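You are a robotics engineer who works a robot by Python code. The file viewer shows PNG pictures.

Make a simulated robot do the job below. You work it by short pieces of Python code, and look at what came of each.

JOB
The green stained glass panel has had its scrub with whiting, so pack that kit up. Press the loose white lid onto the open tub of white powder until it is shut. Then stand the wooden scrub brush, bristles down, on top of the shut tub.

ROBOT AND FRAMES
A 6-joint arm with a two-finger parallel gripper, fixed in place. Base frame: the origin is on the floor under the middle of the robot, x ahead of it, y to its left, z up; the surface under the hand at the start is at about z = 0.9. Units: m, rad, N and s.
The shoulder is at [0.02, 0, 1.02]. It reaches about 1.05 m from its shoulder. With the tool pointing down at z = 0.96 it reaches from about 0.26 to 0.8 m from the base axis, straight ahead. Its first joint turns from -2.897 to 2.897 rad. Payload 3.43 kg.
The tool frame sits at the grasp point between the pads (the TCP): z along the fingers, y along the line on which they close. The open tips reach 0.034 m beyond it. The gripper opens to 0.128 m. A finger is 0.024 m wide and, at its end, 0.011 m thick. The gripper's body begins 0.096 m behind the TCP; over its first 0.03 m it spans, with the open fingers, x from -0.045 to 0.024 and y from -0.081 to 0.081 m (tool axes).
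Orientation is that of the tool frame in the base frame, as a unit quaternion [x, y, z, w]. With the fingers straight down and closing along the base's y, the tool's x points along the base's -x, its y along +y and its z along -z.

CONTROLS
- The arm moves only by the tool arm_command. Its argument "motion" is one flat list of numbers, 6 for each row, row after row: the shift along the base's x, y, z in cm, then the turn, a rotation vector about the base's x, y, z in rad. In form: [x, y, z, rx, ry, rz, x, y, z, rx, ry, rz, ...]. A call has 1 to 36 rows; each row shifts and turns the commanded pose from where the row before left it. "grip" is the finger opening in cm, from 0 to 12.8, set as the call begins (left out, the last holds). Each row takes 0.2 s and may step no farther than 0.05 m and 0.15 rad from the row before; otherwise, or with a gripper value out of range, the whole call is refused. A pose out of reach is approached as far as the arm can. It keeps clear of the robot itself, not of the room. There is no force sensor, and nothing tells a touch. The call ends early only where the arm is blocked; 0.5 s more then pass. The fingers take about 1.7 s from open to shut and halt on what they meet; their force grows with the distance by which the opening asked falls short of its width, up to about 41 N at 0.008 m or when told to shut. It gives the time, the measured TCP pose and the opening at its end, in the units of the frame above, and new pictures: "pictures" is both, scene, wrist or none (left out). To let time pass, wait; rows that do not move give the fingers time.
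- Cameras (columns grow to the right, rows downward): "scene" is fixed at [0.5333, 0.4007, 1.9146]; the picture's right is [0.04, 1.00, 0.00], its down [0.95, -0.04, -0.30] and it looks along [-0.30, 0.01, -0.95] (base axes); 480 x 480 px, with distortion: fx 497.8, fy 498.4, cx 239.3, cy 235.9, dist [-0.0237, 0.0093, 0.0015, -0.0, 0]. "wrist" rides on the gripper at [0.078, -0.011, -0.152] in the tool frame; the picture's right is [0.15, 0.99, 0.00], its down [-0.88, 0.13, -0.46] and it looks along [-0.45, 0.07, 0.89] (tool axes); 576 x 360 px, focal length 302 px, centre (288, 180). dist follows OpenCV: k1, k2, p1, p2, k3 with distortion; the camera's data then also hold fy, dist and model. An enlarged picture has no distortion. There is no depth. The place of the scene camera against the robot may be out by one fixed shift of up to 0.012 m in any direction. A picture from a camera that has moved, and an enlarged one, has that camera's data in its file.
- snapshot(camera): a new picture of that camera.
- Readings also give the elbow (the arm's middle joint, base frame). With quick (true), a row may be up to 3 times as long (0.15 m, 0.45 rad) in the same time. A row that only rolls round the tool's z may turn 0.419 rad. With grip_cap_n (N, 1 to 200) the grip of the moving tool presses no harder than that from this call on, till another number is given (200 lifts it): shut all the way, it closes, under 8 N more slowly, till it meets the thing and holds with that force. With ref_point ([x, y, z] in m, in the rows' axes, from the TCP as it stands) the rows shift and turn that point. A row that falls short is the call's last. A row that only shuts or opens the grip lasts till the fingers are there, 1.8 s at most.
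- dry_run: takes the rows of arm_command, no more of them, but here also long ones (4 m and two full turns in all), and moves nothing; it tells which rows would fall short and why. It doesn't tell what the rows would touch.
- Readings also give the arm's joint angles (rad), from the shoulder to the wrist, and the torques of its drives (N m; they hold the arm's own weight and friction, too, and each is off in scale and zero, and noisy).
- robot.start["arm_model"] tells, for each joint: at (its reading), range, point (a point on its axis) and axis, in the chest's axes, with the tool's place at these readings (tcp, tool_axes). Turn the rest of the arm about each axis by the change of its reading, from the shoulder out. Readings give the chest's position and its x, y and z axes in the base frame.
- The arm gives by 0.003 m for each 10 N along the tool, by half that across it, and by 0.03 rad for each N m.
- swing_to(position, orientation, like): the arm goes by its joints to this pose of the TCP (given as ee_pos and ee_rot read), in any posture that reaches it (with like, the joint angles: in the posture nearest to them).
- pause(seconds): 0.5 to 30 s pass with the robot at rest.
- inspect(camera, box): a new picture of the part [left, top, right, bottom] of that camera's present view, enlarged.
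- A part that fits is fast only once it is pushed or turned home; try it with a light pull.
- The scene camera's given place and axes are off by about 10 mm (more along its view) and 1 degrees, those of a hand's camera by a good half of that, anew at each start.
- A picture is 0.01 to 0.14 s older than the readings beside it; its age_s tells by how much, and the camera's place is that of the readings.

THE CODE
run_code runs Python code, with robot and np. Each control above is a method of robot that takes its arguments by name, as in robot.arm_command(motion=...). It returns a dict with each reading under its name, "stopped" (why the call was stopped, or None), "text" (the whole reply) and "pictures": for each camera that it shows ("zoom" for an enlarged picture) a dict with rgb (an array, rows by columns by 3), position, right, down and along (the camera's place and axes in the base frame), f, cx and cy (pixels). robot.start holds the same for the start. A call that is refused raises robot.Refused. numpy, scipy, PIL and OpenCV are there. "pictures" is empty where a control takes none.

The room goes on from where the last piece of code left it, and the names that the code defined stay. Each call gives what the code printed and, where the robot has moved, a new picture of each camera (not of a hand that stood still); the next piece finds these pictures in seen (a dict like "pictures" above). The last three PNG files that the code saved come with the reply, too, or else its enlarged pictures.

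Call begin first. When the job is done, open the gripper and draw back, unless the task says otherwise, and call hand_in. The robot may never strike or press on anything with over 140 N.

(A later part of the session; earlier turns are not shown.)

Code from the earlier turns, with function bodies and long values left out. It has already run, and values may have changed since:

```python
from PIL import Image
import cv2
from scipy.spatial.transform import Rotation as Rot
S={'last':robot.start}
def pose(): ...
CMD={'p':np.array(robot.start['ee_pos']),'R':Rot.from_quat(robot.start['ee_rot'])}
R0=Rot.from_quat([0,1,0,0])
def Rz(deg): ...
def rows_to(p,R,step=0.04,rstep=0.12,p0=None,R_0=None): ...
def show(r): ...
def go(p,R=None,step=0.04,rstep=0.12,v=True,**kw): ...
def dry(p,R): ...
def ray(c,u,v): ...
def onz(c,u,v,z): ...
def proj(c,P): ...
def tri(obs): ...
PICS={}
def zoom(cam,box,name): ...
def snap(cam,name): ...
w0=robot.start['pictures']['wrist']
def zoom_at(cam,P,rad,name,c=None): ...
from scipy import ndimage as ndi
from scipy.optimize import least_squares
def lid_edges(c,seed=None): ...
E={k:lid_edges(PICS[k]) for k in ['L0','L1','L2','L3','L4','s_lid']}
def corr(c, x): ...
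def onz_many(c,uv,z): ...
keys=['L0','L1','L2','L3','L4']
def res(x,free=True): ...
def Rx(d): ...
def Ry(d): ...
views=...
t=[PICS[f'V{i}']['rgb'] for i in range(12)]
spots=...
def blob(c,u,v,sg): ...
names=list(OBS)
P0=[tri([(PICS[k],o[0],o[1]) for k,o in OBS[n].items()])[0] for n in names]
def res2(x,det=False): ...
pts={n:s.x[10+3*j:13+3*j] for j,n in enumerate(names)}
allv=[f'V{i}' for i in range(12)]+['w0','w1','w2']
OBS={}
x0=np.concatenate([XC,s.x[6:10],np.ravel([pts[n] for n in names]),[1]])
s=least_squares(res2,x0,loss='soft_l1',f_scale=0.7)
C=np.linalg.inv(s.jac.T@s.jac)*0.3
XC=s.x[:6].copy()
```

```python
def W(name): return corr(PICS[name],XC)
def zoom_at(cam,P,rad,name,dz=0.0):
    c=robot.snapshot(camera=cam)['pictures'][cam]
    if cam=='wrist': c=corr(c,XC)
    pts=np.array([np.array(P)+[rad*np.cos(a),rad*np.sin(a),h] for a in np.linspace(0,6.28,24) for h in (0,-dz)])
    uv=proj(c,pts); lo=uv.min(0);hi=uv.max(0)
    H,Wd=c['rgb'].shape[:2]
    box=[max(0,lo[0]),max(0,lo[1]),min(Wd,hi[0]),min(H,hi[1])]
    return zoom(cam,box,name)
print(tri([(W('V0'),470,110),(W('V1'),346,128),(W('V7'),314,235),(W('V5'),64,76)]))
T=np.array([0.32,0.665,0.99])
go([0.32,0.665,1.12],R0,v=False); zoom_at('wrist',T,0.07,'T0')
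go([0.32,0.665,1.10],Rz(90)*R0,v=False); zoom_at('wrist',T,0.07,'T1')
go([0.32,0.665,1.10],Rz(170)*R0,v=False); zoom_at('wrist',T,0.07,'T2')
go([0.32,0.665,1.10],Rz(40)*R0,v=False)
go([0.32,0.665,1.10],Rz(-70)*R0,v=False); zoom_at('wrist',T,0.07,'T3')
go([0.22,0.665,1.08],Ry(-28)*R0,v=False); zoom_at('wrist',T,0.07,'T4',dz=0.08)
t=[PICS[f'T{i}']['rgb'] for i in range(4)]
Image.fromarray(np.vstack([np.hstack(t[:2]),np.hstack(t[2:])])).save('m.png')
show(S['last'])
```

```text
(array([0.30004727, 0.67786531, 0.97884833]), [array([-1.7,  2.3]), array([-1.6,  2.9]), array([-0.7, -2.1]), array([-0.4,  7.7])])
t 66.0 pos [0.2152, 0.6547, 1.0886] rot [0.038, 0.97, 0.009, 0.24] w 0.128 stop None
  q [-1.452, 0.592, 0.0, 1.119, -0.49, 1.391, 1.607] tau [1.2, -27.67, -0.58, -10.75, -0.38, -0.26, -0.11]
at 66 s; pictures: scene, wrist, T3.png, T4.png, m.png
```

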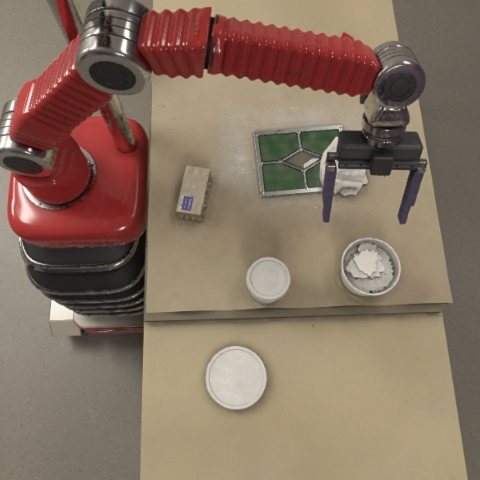

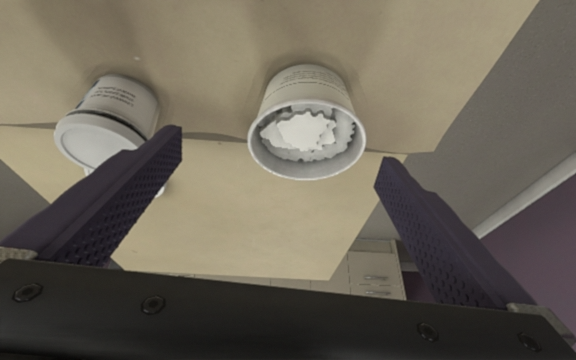

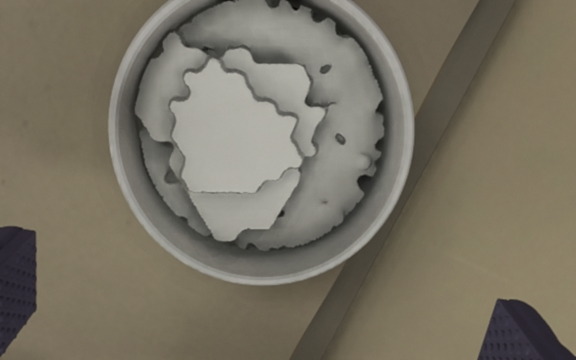

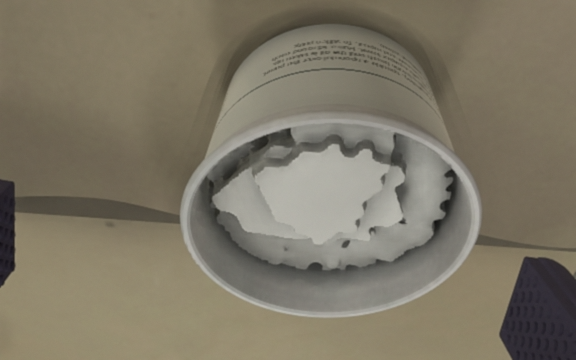

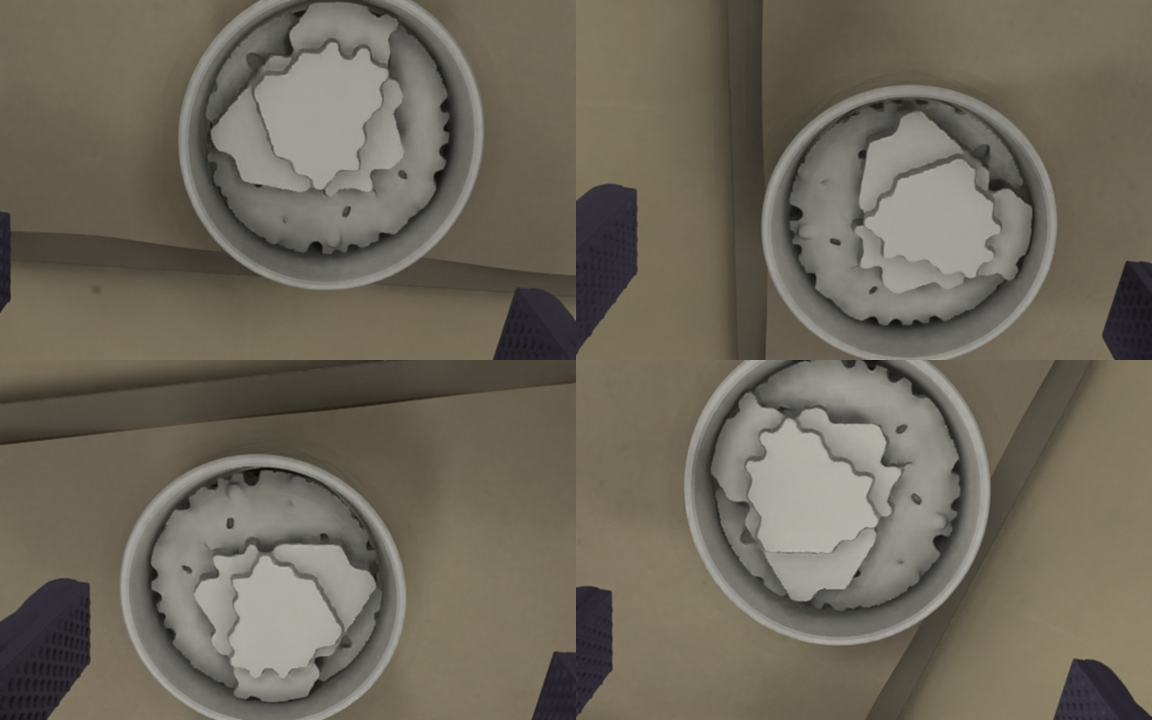

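```python
print(S['last']['text'])
r=robot.pause(seconds=0.5); print(r['text'])
print(PICS['T4']['ee'], PICS['T3']['ee'])
def rim_edges(c,P,r0,z):
    im=c['rgb'].astype(float); g=ndi.gaussian_filter(im[...,2],0.7)
    out=[];H,Wd=g.shape
    for a in np.linspace(0,2*np.pi,120,endpoint=False):
        rr=np.linspace(r0-0.004,r0+0.004,61)
        uv=proj(c,np.stack([P[0]+rr*np.cos(a),P[1]+rr*np.sin(a),np.full_like(rr,z)],1))
        if uv[:,0].min()<2 or uv[:,1].min()<2 or uv[:,0].max()>Wd-3 or uv[:,1].max()>H-3: continue
        v=ndi.map_coordinates(g,[uv[:,1]-.5,uv[:,0]-.5],order=1); d=np.gradient(v); i=d.argmin()
        if v[:i+1].max()-v[i:].min()>20 and 0<i<60: out.append(uv[i])
    return np.array(out)
man={'T0':[(179,130),(484,130),(330,289)],'T1':[(186,225),(480,225),(332,86)],'T2':[(121,220),(406,225),(260,94)],'T3':[(109,125),(414,130),(260,285)],'T4':[(181,215),(481,215),(330,317)]}
def fitc(data,x0):
    def f(x): 
        return np.concatenate([(np.hypot(*(onz_many(W(k),np.array(uv,float),x[2])[:,:2]-x[:2]).T)-x[3])*1000 for k,uv in data.items()])
    s=least_squares(f,x0,loss='soft_l1',f_scale=0.4); return s.x,np.sqrt(np.mean(s.fun**2))
xt,e=fitc(man,[0.3,0.67,0.99,0.058]); print(xt,e)
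D={k:rim_edges(W(k),xt,xt[3],xt[2]) for k in man}
xt,e=fitc(D,xt); print(xt,e)
for k in D:
    P=onz_many(W(k),D[k],xt[2]); s_=least_squares(lambda x:np.hypot(P[:,0]-x[0],P[:,1]-x[1])-x[2],[xt[0],xt[1],xt[3]],loss='soft_l1',f_scale=0.0003); print(k,len(P),np.round(s_.x,4))
```

```text
time: 66.0
ee_pos: [0.2152, 0.6547, 1.0886]
ee_rot: [0.038, 0.97, 0.009, 0.24]
grip_width: 0.128
joint angles: [-1.452, 0.592, 0.0, 1.119, -0.49, 1.391, 1.607]
joint torques: [1.2, -27.67, -0.58, -10.75, -0.38, -0.26, -0.11]
elbow: [0.0495, 0.2562, 1.3283]
joints allow a turn about the tool's z of: [1.396, -4.538]
chest position: [-0.0001, 0.0003, 1.0193]
chest axes: [[1.0, 0.0, -0.0001], [0.0, 1.0, -0.0001], [0.0001, 0.0001, 1.0]]
time: 66.5
ee_pos: [0.2155, 0.6542, 1.0886]
ee_rot: [0.038, 0.97, 0.011, 0.239]
grip_width: 0.128
joint angles: [-1.45, 0.59, 0.0, 1.121, -0.489, 1.389, 1.609]
joint torques: [0.93, -26.65, -0.58, -11.62, -0.43, -0.12, -0.1]
elbow: [0.0511, 0.2524, 1.328]
chest position: [-0.0001, 0.0003, 1.0193]
chest axes: [[1.0, 0.0, -0.0001], [0.0, 1.0, -0.0001], [0.0001, 0.0001, 1.0]]
(array([0.2152, 0.6547, 1.0886]), array([0.038, 0.97 , 0.009, 0.24 ])) (array([0.3153, 0.6563, 1.1077]), array([ 0.606,  0.796,  0.001, -0.001]))
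[0.30203348 0.6795983  0.98314073 0.05803147] 0.6630900570821517
[0.30186167 0.67960539 0.98351399 0.05804153] 0.7002335349274637
T0 98 [0.301  0.6794 0.0581]
T1 103 [0.3022 0.6808 0.0582]
T2 97 [0.3024 0.6788 0.0579]
T3 95 [0.3018 0.68   0.0581]
T4 119 [0.3017 0.6794 0.0583]
at 66 s; pictures: scene, wrist
```

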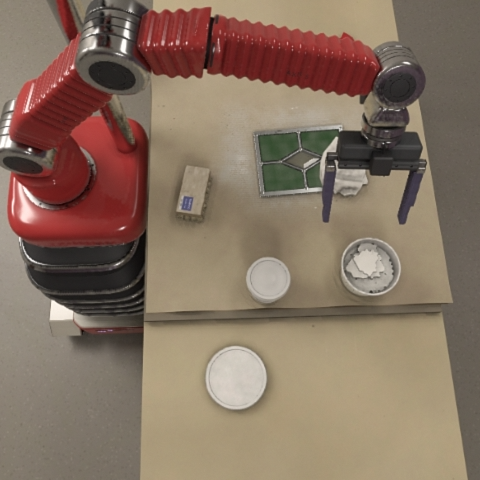

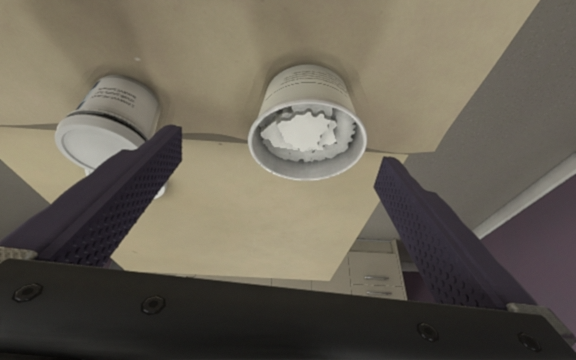

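```python
for i in range(5): print(PICS[f'T{i}']['ee'])
S['last']=r
CMD['p'],CMD['R']=pose()
def go(p,R=None,step=0.04,rstep=0.12,v=True,sync=True,**kw):
    R=CMD['R'] if R is None else R
    rows=rows_to(p,R,step,rstep)
    while rows:
        ch,rows=rows[:36],rows[36:]
        r=robot.arm_command(motion=[float(x) for row in ch for x in row],**kw)
        S['last']=r
        if r['stopped']: 
            print('STOPPED',r['text']); CMD['p'],CMD['R']=pose(); return r
    CMD['p']=np.array(p,float); CMD['R']=R
    pm,Rm=pose(); ep=pm-CMD['p']; er=(Rm*R.inv()).as_rotvec()
    if np.linalg.norm(ep)>0.004 or np.linalg.norm(er)>0.02:
        print('DEVIATION',np.round(ep,4),np.round(er,3)); 
        if sync: print(r['text']); CMD['p'],CMD['R']=pm,Rm
    if v: show(r)
    return r
for z in (1.0,1.05,1.08,1.10,1.13):
    print(z); dry([0.302,0.680,z],R0)
```

```text
(array([0.3166, 0.6548, 1.1273]), array([0.04 , 0.999, 0.001, 0.001]))
(array([0.3153, 0.6545, 1.1072]), array([-0.676,  0.737,  0.   , -0.003]))
(array([0.3155, 0.654 , 1.107 ]), array([ 0.992, -0.127,  0.001,  0.001]))
(array([0.3153, 0.6563, 1.1077]), array([ 0.606,  0.796,  0.001, -0.001]))
(array([0.2152, 0.6547, 1.0886]), array([0.038, 0.97 , 0.009, 0.24 ]))
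1.0
every row is in reach
1.05
every row is in reach
1.08
every row is in reach
1.1
every row is in reach
1.13
would fall short: row 1 (row 1: the arm is stretched; short by 0.015 m and 0.07 rad; no clear posture reaches the last pose from here; it does with the tool turned by [0.524, 0.0, 0.0] rad about the base axes)
at 66 s; pictures: scene, wrist
```

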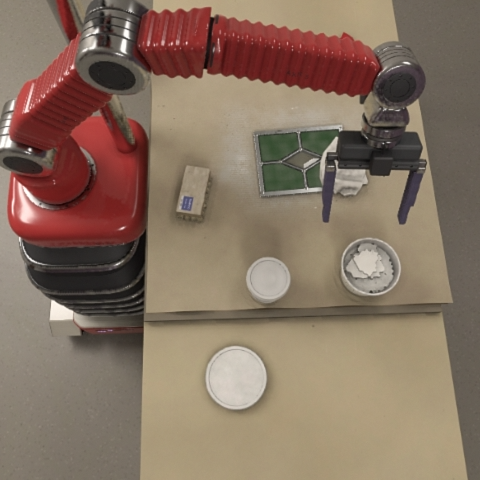

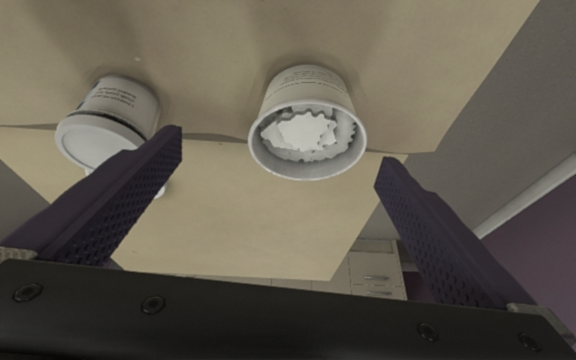

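```python
go([0.30,0.55,1.13],R0)
go([0.50,0.38,1.10],Rz(90)*R0)
Rl=Rz(90)*Ry(-35)*R0
dry([0.50,0.34,0.99],Rl)
go([0.50,0.34,0.99],Rl)
L=np.array([0.4991,0.4107,0.907])
c=zoom_at('wrist',L,0.07,'L5',dz=0.015)
```

```text
t 68.0 pos [0.2997, 0.5498, 1.1303] rot [-0.001, 1.0, 0.003, 0.002] w 0.128 stop None
  q [-1.103, 0.457, 0.0, 1.155, -0.002, 1.522, 1.101] tau [0.35, -23.82, -0.46, -11.43, 0.04, -0.07, -0.11]
t 71.2 pos [0.5013, 0.3822, 1.0989] rot [0.709, -0.705, -0.002, 0.001] w 0.128 stop None
  q [-0.67, 0.454, 0.0, 1.237, 0.005, 1.452, -0.904] tau [0.23, -24.53, -0.41, -10.82, 0.03, -0.25, -0.12]
every row is in reach
t 72.7 pos [0.4997, 0.34, 0.989] rot [0.675, -0.673, -0.214, -0.214] w 0.128 stop None
  q [-0.386, 0.314, 0.0, 1.847, 0.764, 0.883, -1.658] tau [0.51, -20.76, -0.58, -10.72, 0.61, -0.12, -0.1]
at 73 s; pictures: scene, wrist, L5.png
```

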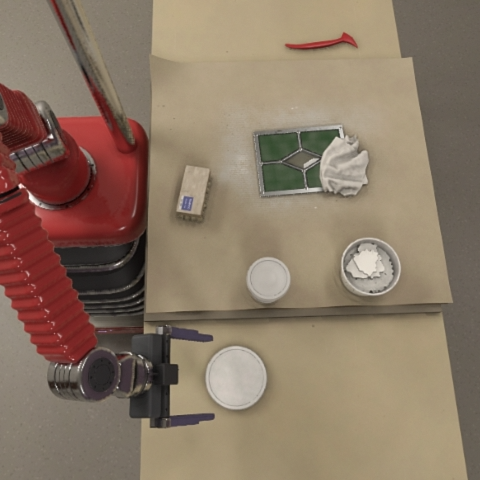

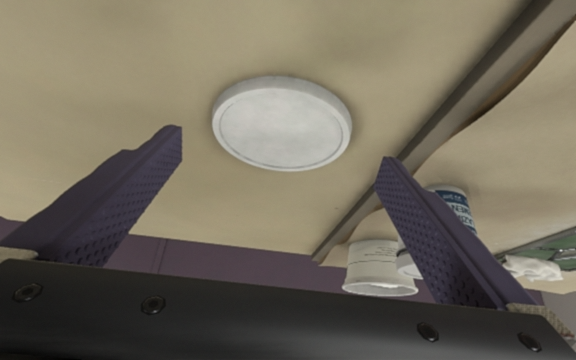

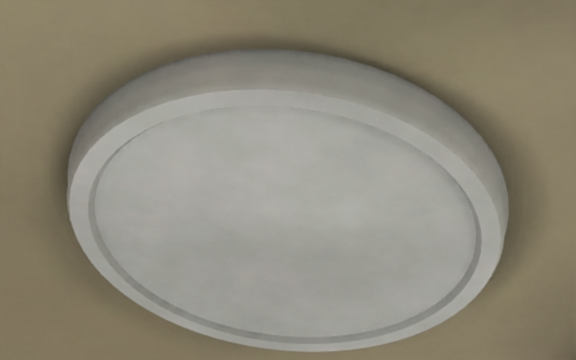

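```python
c=W('L5')
top=[(68,200),(90,150),(150,108),(250,89),(350,101),(430,140),(490,200),(502,240),(480,290),(400,338),(300,351),(200,333),(120,288),(80,238)]
bot=[(85,115),(150,72),(270,48),(380,70),(450,112),(500,172)]
def fit1(uv,x0,free):
    def f(y):
        x=np.array(x0,float); x[free]=y
        return (np.hypot(*(onz_many(c,np.array(uv,float),x[2])[:,:2]-x[:2]).T)-x[3])*1000
    s=least_squares(f,np.array(x0)[free]); x=np.array(x0,float); x[free]=s.x; return np.round(x,4),np.round(s.fun,1)
print(fit1(top,[0.4991,0.4107,0.907,0.06],[0,2,3]))
print(fit1(bot,[0.4991,0.4107,0.897,0.061],[2]))
print(fit1(bot,[0.4991,0.4107,0.897,0.061],[2,3]))
def draw(name,circs,pts=(),out='d.png',sc_=2):
    c=W(name) if 'dist' not in PICS[name] and PICS[name]['position'][2]<1.8 else PICS[name]
    im=cv2.resize(c['rgb'],None,fx=sc_,fy=sc_,interpolation=cv2.INTER_CUBIC)
    for (x,y,z,r_),col in zip(circs,[(255,0,0),(0,0,255),(0,200,0),(255,255,0)]):
        a=np.linspace(0,2*np.pi,90); uv=proj(c,np.stack([x+r_*np.cos(a),y+r_*np.sin(a),np.full_like(a,z)],1))*sc_
        for p in uv: cv2.circle(im,(int(p[0]),int(p[1])),1,col,-1)
    for P in pts:
        p=proj(c,P)[0]*sc_; cv2.drawMarker(im,(int(p[0]),int(p[1])),(255,0,255),cv2.MARKER_CROSS,10)
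    Image.fromarray(im).save(out)
draw('L5',[(0.4991,0.4107,0.9085,0.0605),(0.4991,0.4107,0.898,0.0612)])
# finger tips in wrist view
r=robot.snapshot(camera='wrist'); PICS['f']=r['pictures']['wrist']; p,R=pose()
tips=[p+R.apply([x,y,0.034]) for x in (-0.012,0.012) for y in (-0.064,0.064)]
draw('f',[],tips,'d2.png')
```

```text
(array([0.4999, 0.4107, 0.9083, 0.0592]), array([ 0.6,  0.2,  0.3,  0.3,  0.3, -1. , -0.4,  0.5,  0.1, -0.2,  0.4,
        0.3, -0.9, -0.7]))
(array([0.4991, 0.4107, 0.8975, 0.061 ]), array([ 2. ,  0.4,  0.6, -0.2, -1.4, -0.7]))
(array([0.4991, 0.4107, 0.8984, 0.0617]), array([ 1.6,  0.4,  0.8, -0.1, -1.4, -1.2]))
at 73 s; pictures: d.png, d2.png
```

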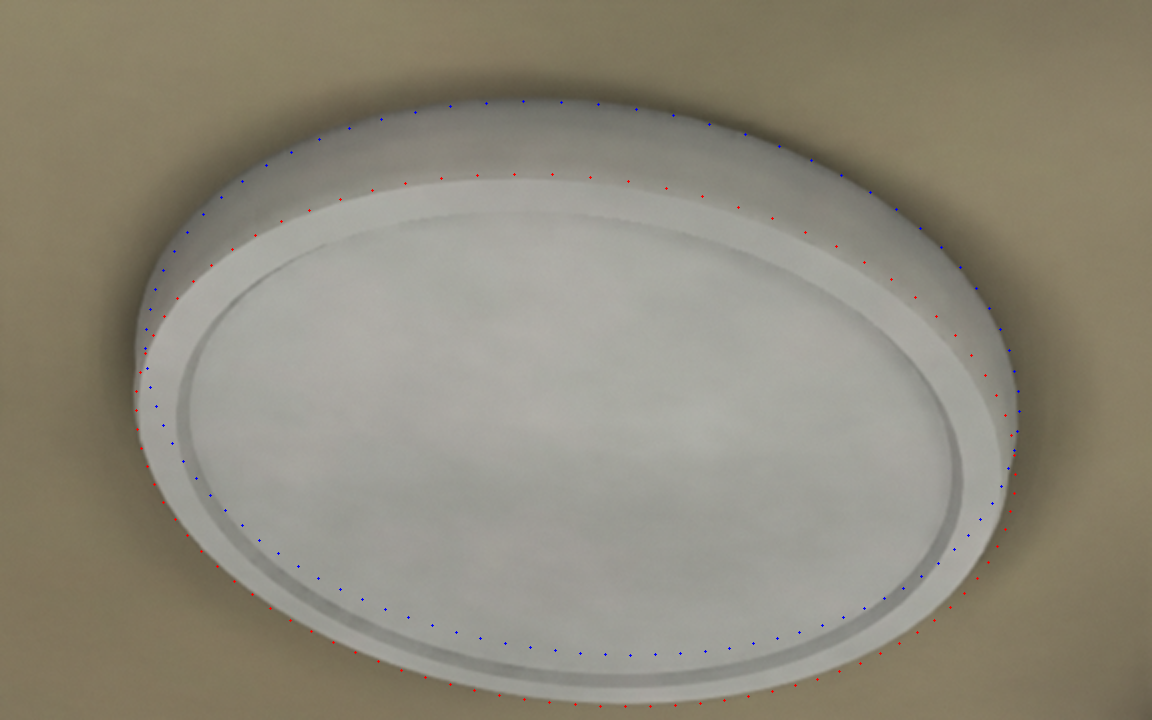

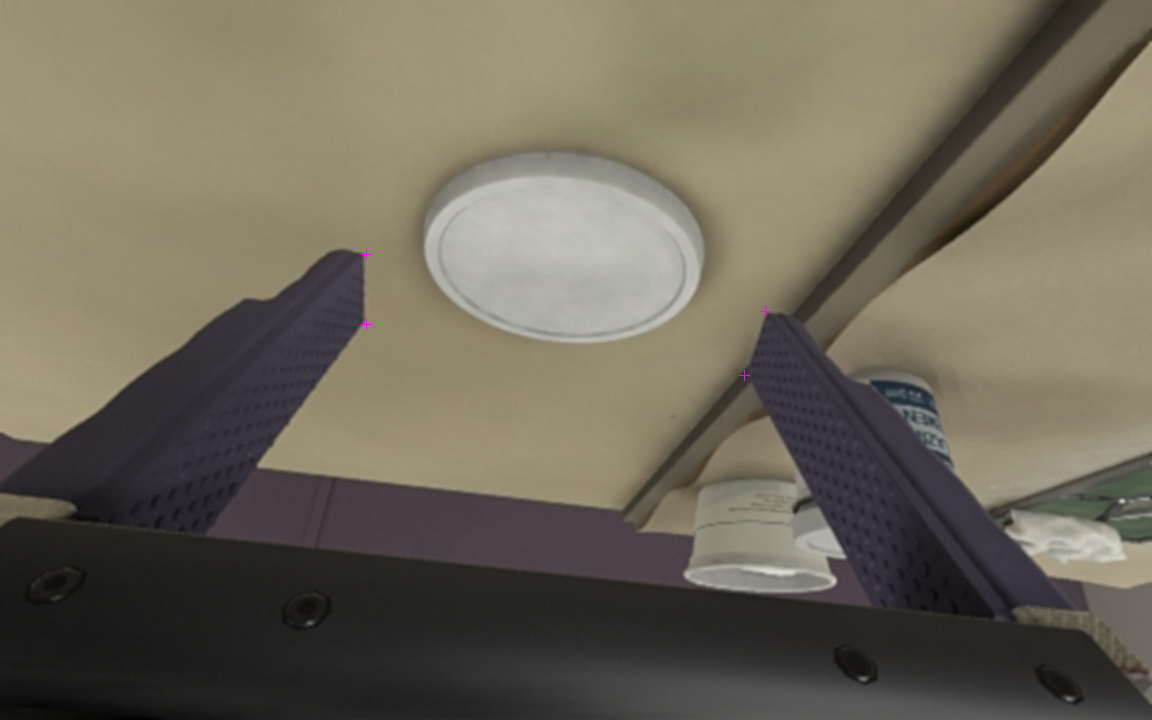

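```python
go([0.50,0.38,1.03],Rz(70)*R0,v=False)
go([0.4995,0.4107,1.0],R0)
go([0.4995,0.4107,0.952],R0,step=0.015)
def settle(p,R=None,n=2,tol=0.0006):
    # nudge the command so that the measured pose meets p
    R=R0 if R is None else R
    for i in range(n):
        pm,Rm=pose(); e=np.array(p)-pm; er=(R*Rm.inv()).as_rotvec()
        if np.linalg.norm(e)<tol and np.linalg.norm(er)<0.004: break
        r=robot.arm_command(motion=[float(x) for x in list(e*100)+list(er)]+[0]*6); S['last']=r
    CMD['p']=np.array(p,float);CMD['R']=R; show(S['last'])
c=snap('wrist','g0')
draw('g0',[(0.4995,0.4107,0.9085,0.0592),(0.4995,0.4107,0.898,0.0615)],[pose()[0]+pose()[1].apply([x,y,0.034]) for x in (-0.012,0.012) for y in (-0.064,0.064)])
```

```text
t 77.0 pos [0.5002, 0.4122, 1.0006] rot [0.001, 1.0, -0.001, 0.002] w 0.128 stop None
  q [-0.712, 0.538, 0.0, 1.353, -0.005, 1.251, 0.714] tau [1.21, -26.03, -0.42, -10.93, 0.21, -0.24, -0.17]
t 78.2 pos [0.4991, 0.4123, 0.9528] rot [0.0, 1.0, -0.002, 0.0] w 0.128 stop None
  q [-0.714, 0.571, 0.0, 1.421, -0.005, 1.148, 0.714] tau [1.03, -26.52, -0.46, -10.49, 0.1, -0.22, -0.18]
at 78 s; pictures: scene, wrist, g0.png, d.png
```

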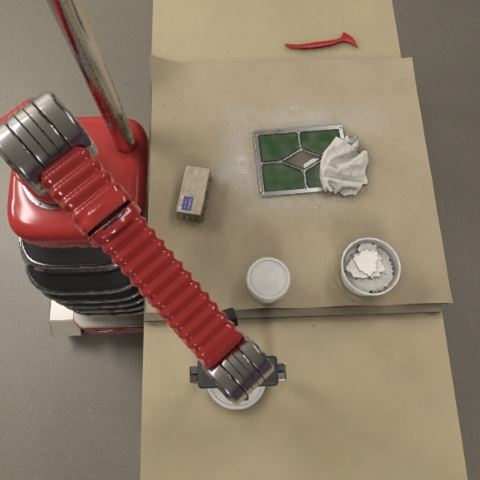

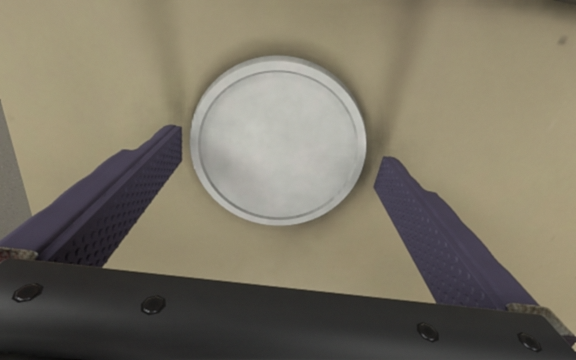

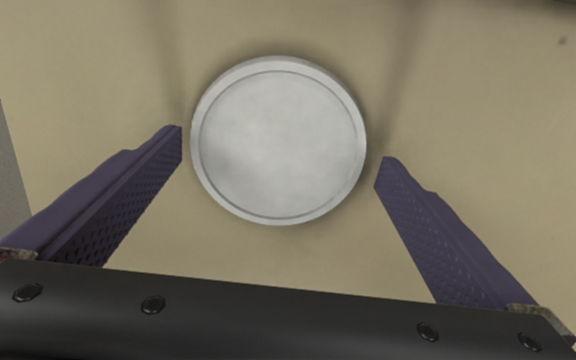

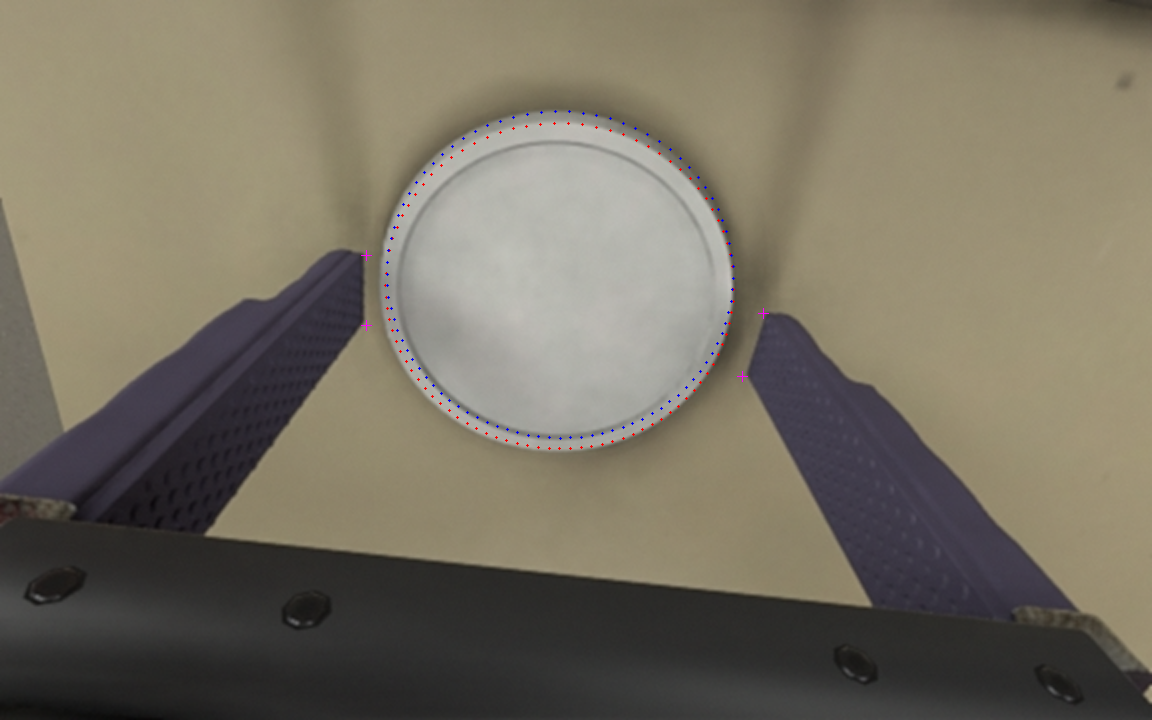

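```python
settle([0.4995,0.4100,0.950],n=1)
go([0.4995,0.4100,0.9395],R0,step=0.005)
c=zoom('wrist',[150,40,420,240],'g1')
draw('g1',[(0.4995,0.410,0.9085,0.0592),(0.4995,0.410,0.898,0.0615)],[pose()[0]+pose()[1].apply([x,y,0.034]) for x in (-0.012,0.012) for y in (-0.064,0.064)])
```

```text
t 79.0 pos [0.4983, 0.4109, 0.9493] rot [-0.001, 1.0, 0.003, 0.002] w 0.128 stop None
  q [-0.709, 0.567, 0.0, 1.436, 0.003, 1.133, 0.705] tau [1.08, -26.57, -0.51, -10.69, 0.14, -0.08, -0.16]
t 79.9 pos [0.5005, 0.4111, 0.9394] rot [-0.001, 1.0, 0.003, 0.001] w 0.128 stop None
  q [-0.707, 0.578, 0.0, 1.447, 0.003, 1.112, 0.703] tau [0.96, -26.43, -0.54, -10.56, 0.12, -0.24, -0.17]
at 80 s; pictures: scene, wrist, g1.png, d.png
```

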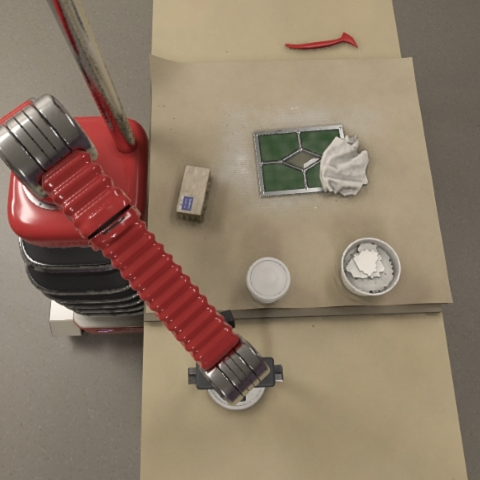

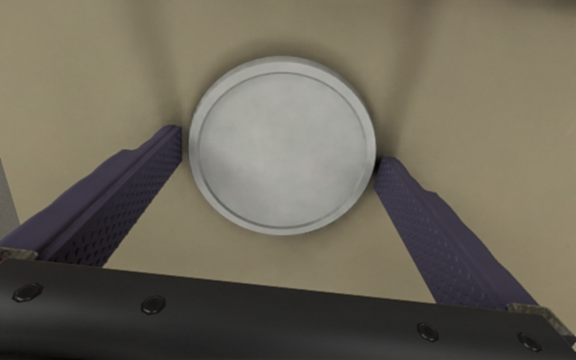

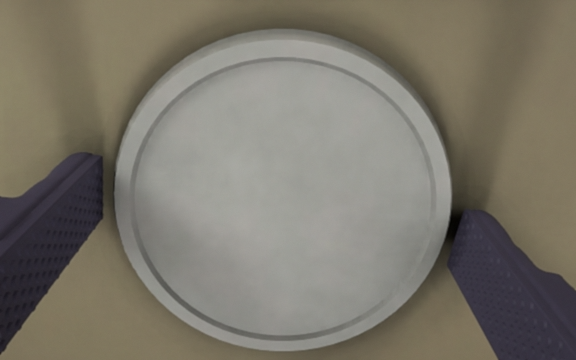

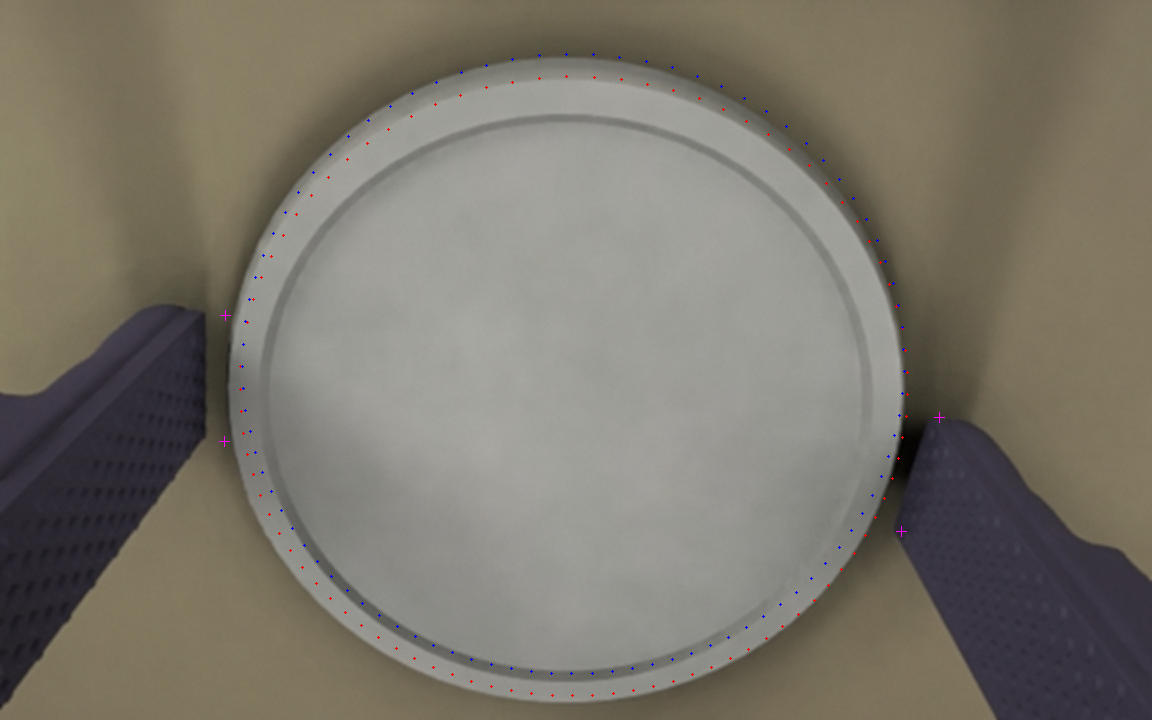

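```python
go([0.4995,0.4100,0.9352],R0,step=0.003)
r=robot.arm_command(motion=[0]*6,grip=0,grip_cap_n=18); S['last']=r; show(r)
r=robot.pause(seconds=0.7); S['last']=r; show(r)
zoom('wrist',[150,40,420,240],'g2')
go([0.4995,0.4100,0.965],R0,step=0.006)
zoom('wrist',[150,40,420,240],'g3')
```

```text
t 80.6 pos [0.5002, 0.4107, 0.9356] rot [-0.001, 1.0, 0.003, 0.002] w 0.128 stop None
  q [-0.707, 0.581, 0.0, 1.452, 0.003, 1.101, 0.703] tau [0.26, -26.4, -0.54, -10.32, 0.13, -0.23, -0.12]
t 81.6 pos [0.4996, 0.409, 0.9353] rot [-0.001, 1.0, 0.004, 0.001] w 0.1236 stop None
  q [-0.705, 0.579, 0.0, 1.454, 0.003, 1.101, 0.702] tau [0.59, -26.54, -0.52, -9.94, 0.3, -0.24, -0.15]
t 82.3 pos [0.4994, 0.409, 0.9353] rot [-0.001, 1.0, 0.004, 0.001] w 0.1236 stop None
  q [-0.705, 0.579, 0.0, 1.454, 0.003, 1.101, 0.702] tau [0.79, -25.95, -0.36, -9.93, 0.28, -0.24, -0.2]
t 83.7 pos [0.4995, 0.4096, 0.9641] rot [-0.001, 1.0, 0.004, 0.002] w 0.1236 stop None
  q [-0.705, 0.553, 0.0, 1.419, 0.003, 1.162, 0.702] tau [0.57, -25.76, -0.52, -10.85, 0.15, -0.09, -0.15]
at 84 s; pictures: scene, wrist, g2.png, g3.png
```

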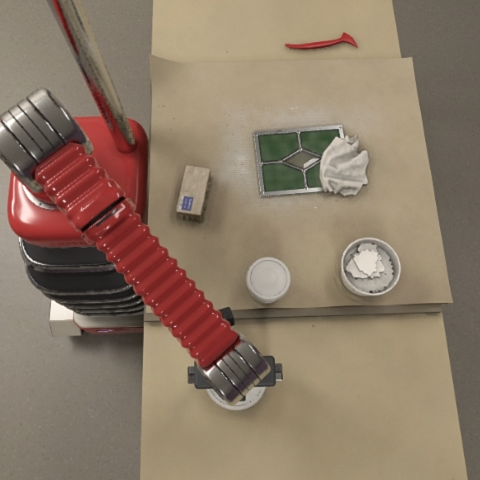

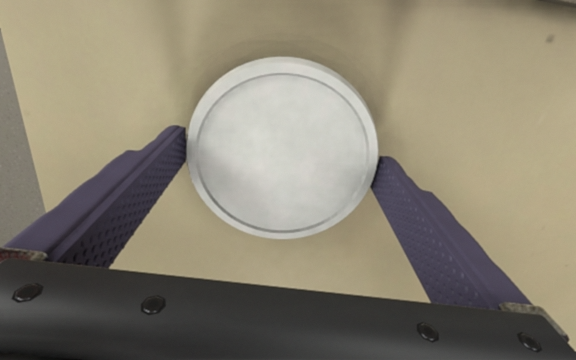

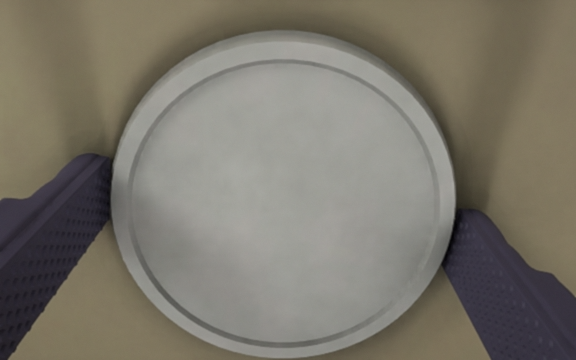

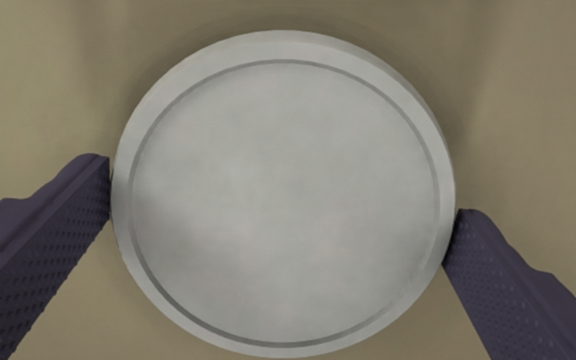

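```python
def lid_in_tool(name):
    c=W(name); ring,outer=lid_edges(PICS[name])
    p,q=PICS[name]['ee']; R=Rot.from_quat(q)
    # camera in the tool frame from the nominal mount
    ct={k:R.inv().apply(c[k]) for k in ('right','down','along')}; ct['position']=R.inv().apply(c['position']-p); ct.update(f=c['f'],cx=c['cx'],cy=c['cy'])
    def f(x): P=onz_many(ct,ring+.5,x[2]); return (np.hypot(P[:,0]-x[0],P[:,1]-x[1])-0.0539)*1000
    s=least_squares(f,[0,0,0.028],loss='soft_l1',f_scale=0.3); return np.round(s.x,4),round(float(np.sqrt(np.mean(s.fun**2))),2),len(ring),np.round(ct['position'],4)
print(lid_in_tool('g2'),lid_in_tool('g3'))
go([0.4995,0.41,1.08],R0,step=0.025)
go([0.375,0.64,1.075],R0,step=0.025)
go([0.345,0.66,1.075],R0,step=0.02)
snap('wrist','h0')
```

```text
(array([-0.    , -0.0008,  0.0276]), 0.28, 73, array([ 0.0781, -0.0121, -0.148 ])) (array([ 0.0009, -0.001 ,  0.0276]), 0.28, 77, array([ 0.0789, -0.0126, -0.1481]))
t 85.2 pos [0.5005, 0.4096, 1.0797] rot [-0.001, 1.0, 0.003, 0.001] w 0.1236 stop None
  q [-0.705, 0.501, 0.0, 1.215, 0.003, 1.421, 0.703] tau [0.83, -25.05, -0.48, -11.14, 0.19, -0.25, -0.18]
t 87.8 pos [0.3761, 0.64, 1.0738] rot [-0.001, 1.0, 0.003, 0.002] w 0.1236 stop None
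  q [-1.065, 0.906, 0.0, 0.534, 0.0, 1.695, 1.063] tau [1.21, -32.51, -0.42, -10.91, 0.18, -0.23, -0.18]
t 88.5 pos [0.3445, 0.6606, 1.0759] rot [-0.001, 1.0, 0.003, 0.002] w 0.1236 stop None
  q [-1.114, 0.93, 0.0, 0.483, -0.002, 1.723, 1.112] tau [1.3, -32.55, -0.53, -10.36, 0.16, -0.22, -0.17]
at 89 s; pictures: scene, wrist, h0.png
```

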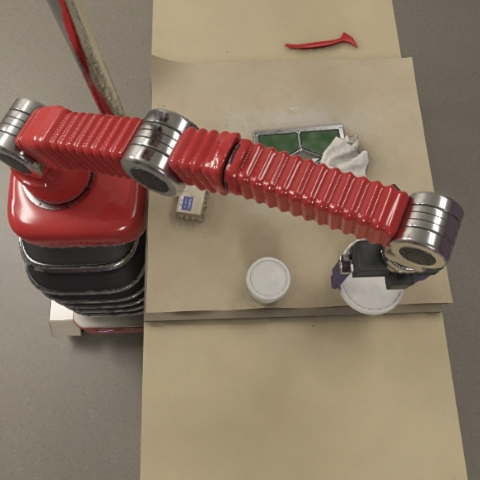

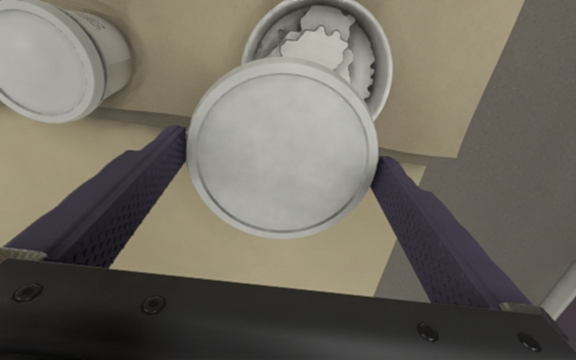

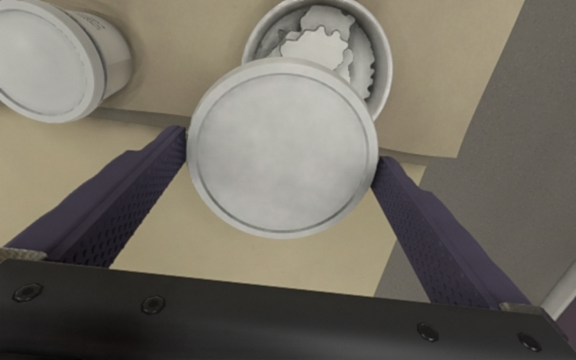

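```python
def ring_edges(c,P,r0,z,w=0.003):
    g=ndi.gaussian_filter(c['rgb'].astype(float).mean(2),0.7); out=[];H,Wd=g.shape
    for a in np.linspace(0,2*np.pi,120,endpoint=False):
        rr=np.linspace(r0-w,r0+w,61)
        uv=proj(c,np.stack([P[0]+rr*np.cos(a),P[1]+rr*np.sin(a),np.full_like(rr,z)],1))
        if uv[:,0].min()<2 or uv[:,1].min()<2 or uv[:,0].max()>Wd-3 or uv[:,1].max()>H-3: continue
        v=ndi.map_coordinates(g,[uv[:,1]-.5,uv[:,0]-.5],order=1); i=v.argmin()
        if 3<i<57 and min(v[:i].max(),v[i:].max())-v[i]>4: out.append(uv[i])
    return np.array(out)
def fitxy(c,uv,x0,z,r0):
    P=onz_many(c,uv,z); s=least_squares(lambda x:(np.hypot(P[:,0]-x[0],P[:,1]-x[1])-r0)*1000,x0[:2],loss='cauchy',f_scale=0.3)
    return np.round(s.x,4),len(uv),round(float(np.median(np.abs(s.fun))),2)
def rel(name):
    c=W(name); p,q=PICS[name]['ee']; zl=p[2]-0.0276
    uv=ring_edges(c,p,0.0539,zl); l=fitxy(c,uv,p,zl,0.0539)
    uv=rim_edges(c,xt,xt[3],xt[2])
    Pl=onz_many(c,uv,zl-0.005); uv=uv[np.hypot(Pl[:,0]-l[0][0],Pl[:,1]-l[0][1])>0.066]
    t=fitxy(c,uv,xt,xt[2],xt[3])
    print(name,'tcp',p,'lid',l,'tub',t,'tub-lid',t[0]-l[0]); 
    draw(name,[(*l[0],zl,0.0539),(*t[0],xt[2],xt[3])])
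    return t[0]-l[0]
zoom('wrist',[130,0,450,250],'h1'); rel('h1')
go([0.332,0.6796,1.05],R0,step=0.012)
zoom('wrist',[130,0,450,250],'h2'); rel('h2')
```

```text
h1 tcp [0.3445 0.6606 1.0759] lid (array([0.3456, 0.6595]), 110, 0.14) tub (array([0.3022, 0.6794]), 43, 0.09) tub-lid [-0.0434  0.0199]
t 89.7 pos [0.332, 0.6788, 1.0513] rot [-0.001, 1.0, 0.003, 0.001] w 0.1236 stop None
  q [-1.14, 0.979, 0.0, 0.456, 0.0, 1.7, 1.138] tau [1.14, -33.5, -0.43, -10.91, 0.2, -0.19, -0.17]
h2 tcp [0.332  0.6788 1.0513] lid (array([0.3333, 0.6802]), 108, 0.28) tub (array([0.303 , 0.6812]), 44, 0.1) tub-lid [-0.0303  0.001 ]
at 90 s; pictures: scene, wrist, h1.png, h2.png, d.png
```

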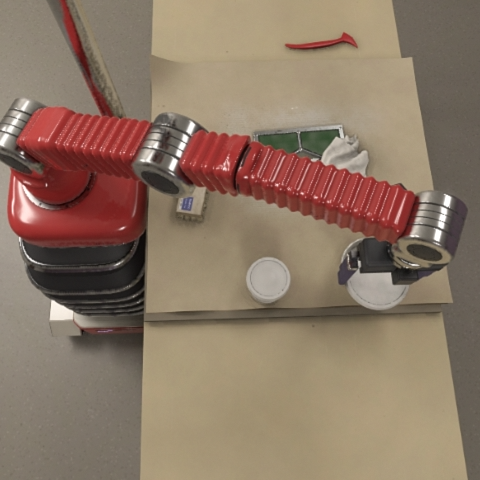

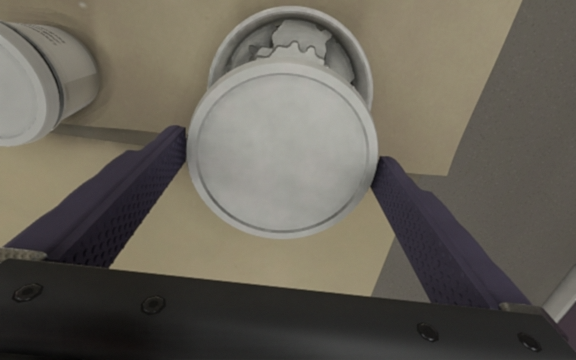

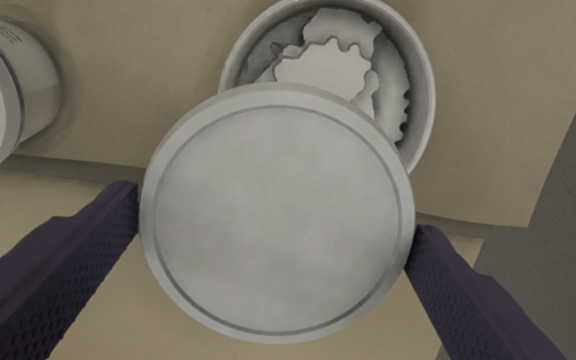

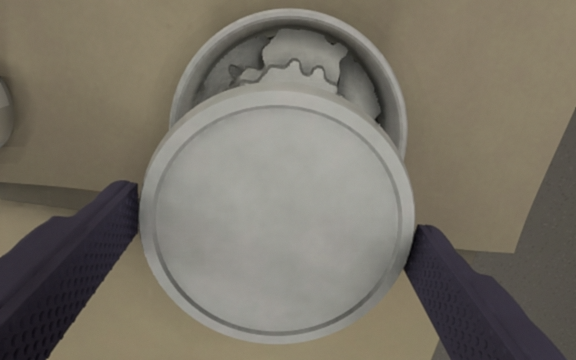

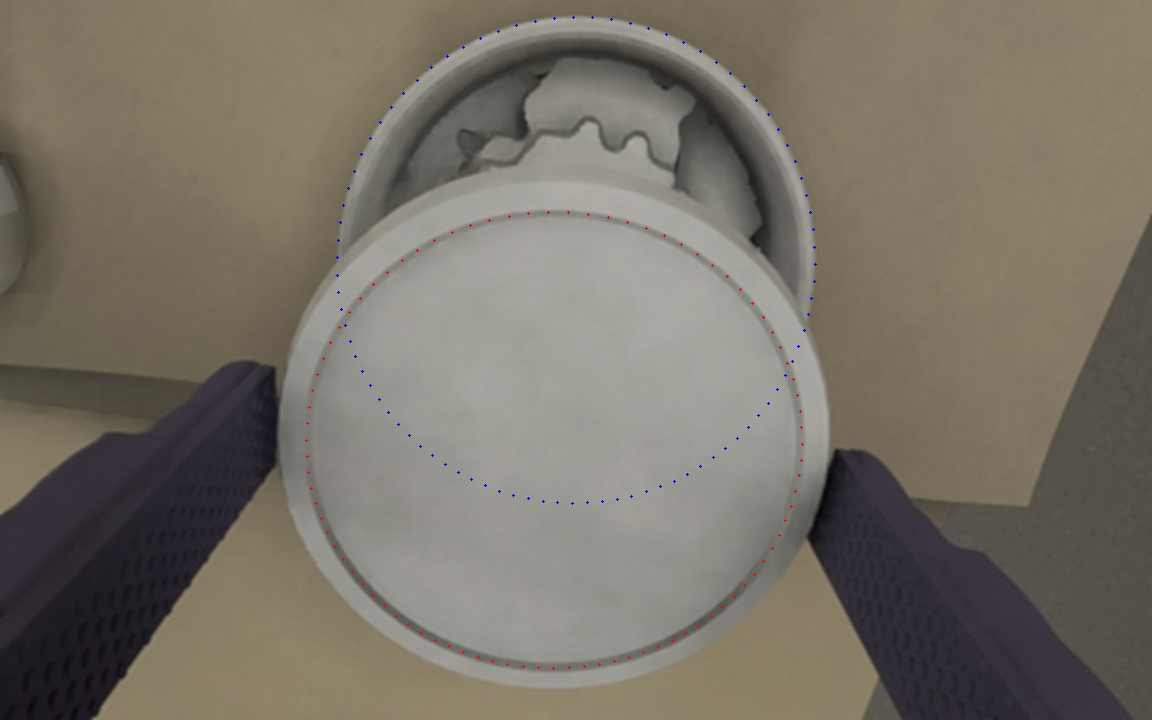

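```python
go([0.315,0.6802,1.036],R0,step=0.008)
zoom('wrist',[130,0,450,250],'h3'); rel('h3')
go([0.3017,0.6802,1.030],R0,step=0.005)
zoom('wrist',[130,0,450,250],'h4')
zoom('scene',[320,215,440,335],'s1')
```

```text
t 90.6 pos [0.3155, 0.6783, 1.0355] rot [-0.001, 1.0, 0.003, 0.002] w 0.1236 stop None
  q [-1.161, 0.909, 0.0, 0.621, 0.0, 1.602, 1.159] tau [1.15, -32.87, -0.46, -10.96, 0.22, -0.24, -0.19]
h3 tcp [0.3155 0.6783 1.0355] lid (array([0.315 , 0.6789]), 108, 0.07) tub (array([0.3007, 0.6795]), 36, 0.05) tub-lid [-0.0143  0.0006]
t 91.5 pos [0.3031, 0.6781, 1.0297] rot [-0.001, 1.0, 0.004, 0.002] w 0.1236 stop None
  q [-1.178, 0.876, 0.0, 0.7, 0.0, 1.559, 1.175] tau [1.25, -31.56, -0.47, -11.42, 0.22, -0.06, -0.17]
at 91 s; pictures: scene, wrist, d.png, h4.png, s1.png
```

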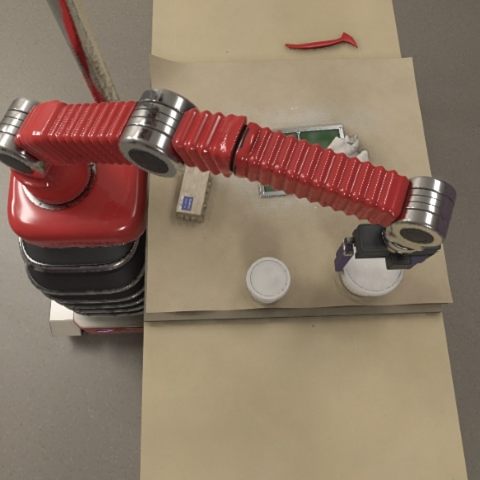

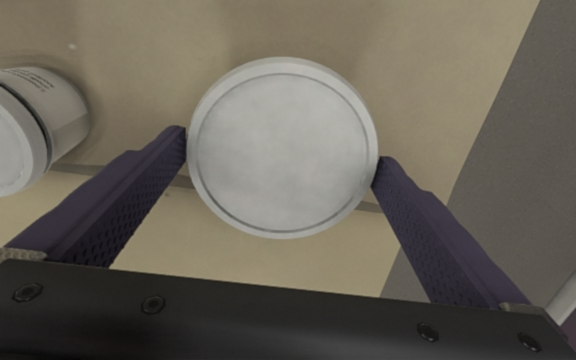

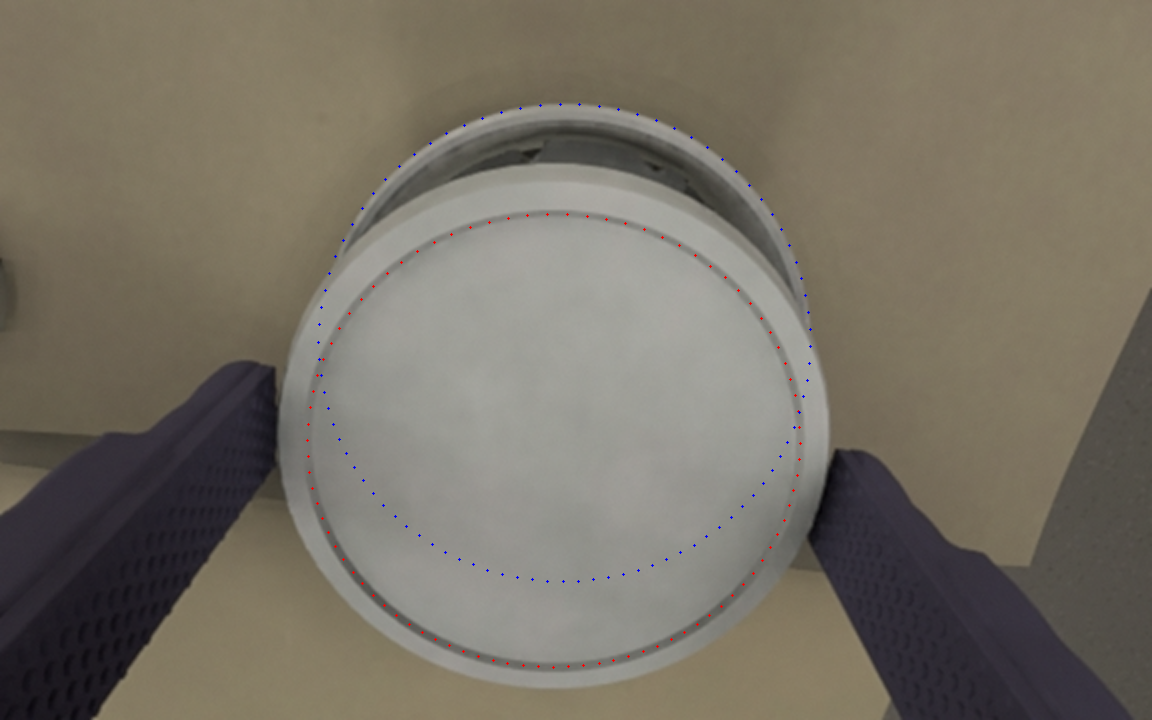

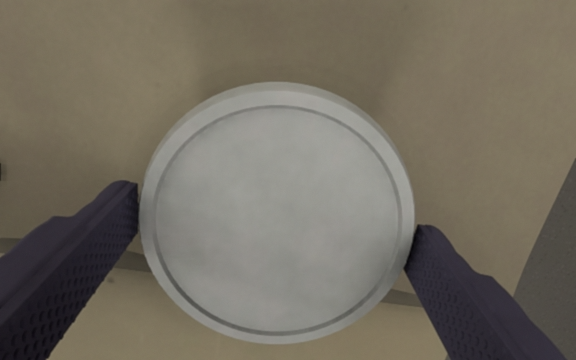

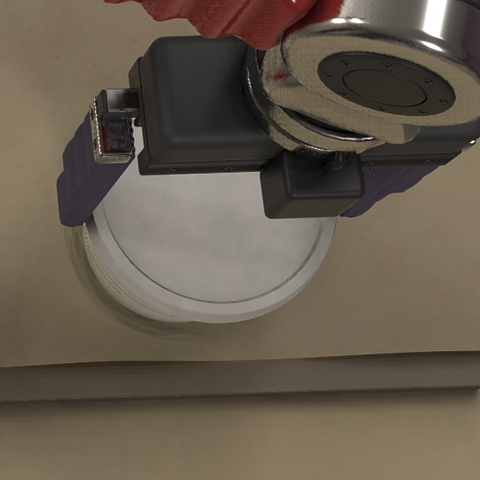

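```python
go([0.3006,0.6812,1.026],R0,step=0.003)
for z in (1.023,1.020,1.017):
    go([0.3006,0.6812,z],R0,step=0.003,sync=False)
zoom('wrist',[130,0,450,250],'h5')
zoom('scene',[320,215,440,335],'s2')
print(lid_in_tool('h4'),lid_in_tool('h5'))
```

```text
t 92.1 pos [0.301, 0.6799, 1.0248] rot [-0.001, 1.0, 0.002, 0.001] w 0.1236 stop None
  q [-1.178, 0.878, 0.0, 0.705, 0.0, 1.552, 1.176] tau [0.45, -32.74, -0.44, -10.9, 0.17, -0.22, -0.14]
t 92.8 pos [0.301, 0.6793, 1.0227] rot [-0.001, 1.0, 0.002, 0.001] w 0.1236 stop None
  q [-1.178, 0.878, 0.0, 0.714, 0.0, 1.545, 1.176] tau [0.62, -32.61, -0.36, -10.87, 0.13, -0.25, -0.14]
t 93.3 pos [0.3021, 0.6811, 1.0202] rot [-0.001, 1.0, 0.004, 0.0] w 0.1236 stop None
  q [-1.178, 0.878, 0.0, 0.719, 0.0, 1.538, 1.176] tau [0.87, -32.86, -0.32, -10.92, 0.12, -0.24, -0.15]
t 94.1 pos [0.3016, 0.6799, 1.0175] rot [-0.001, 1.0, 0.002, 0.002] w 0.1236 stop None
  q [-1.178, 0.874, 0.0, 0.737, -0.002, 1.525, 1.176] tau [0.07, -31.52, -0.52, -11.22, 0.27, 0.02, -0.12]
(array([0.0018, 0.0006, 0.0281]), 0.11, 63, array([ 0.0798, -0.0107, -0.1473])) (array([ 0.0008, -0.001 ,  0.0274]), 0.11, 64, array([ 0.0786, -0.0127, -0.148 ]))
at 94 s; pictures: scene, wrist, h5.png, s2.png
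```

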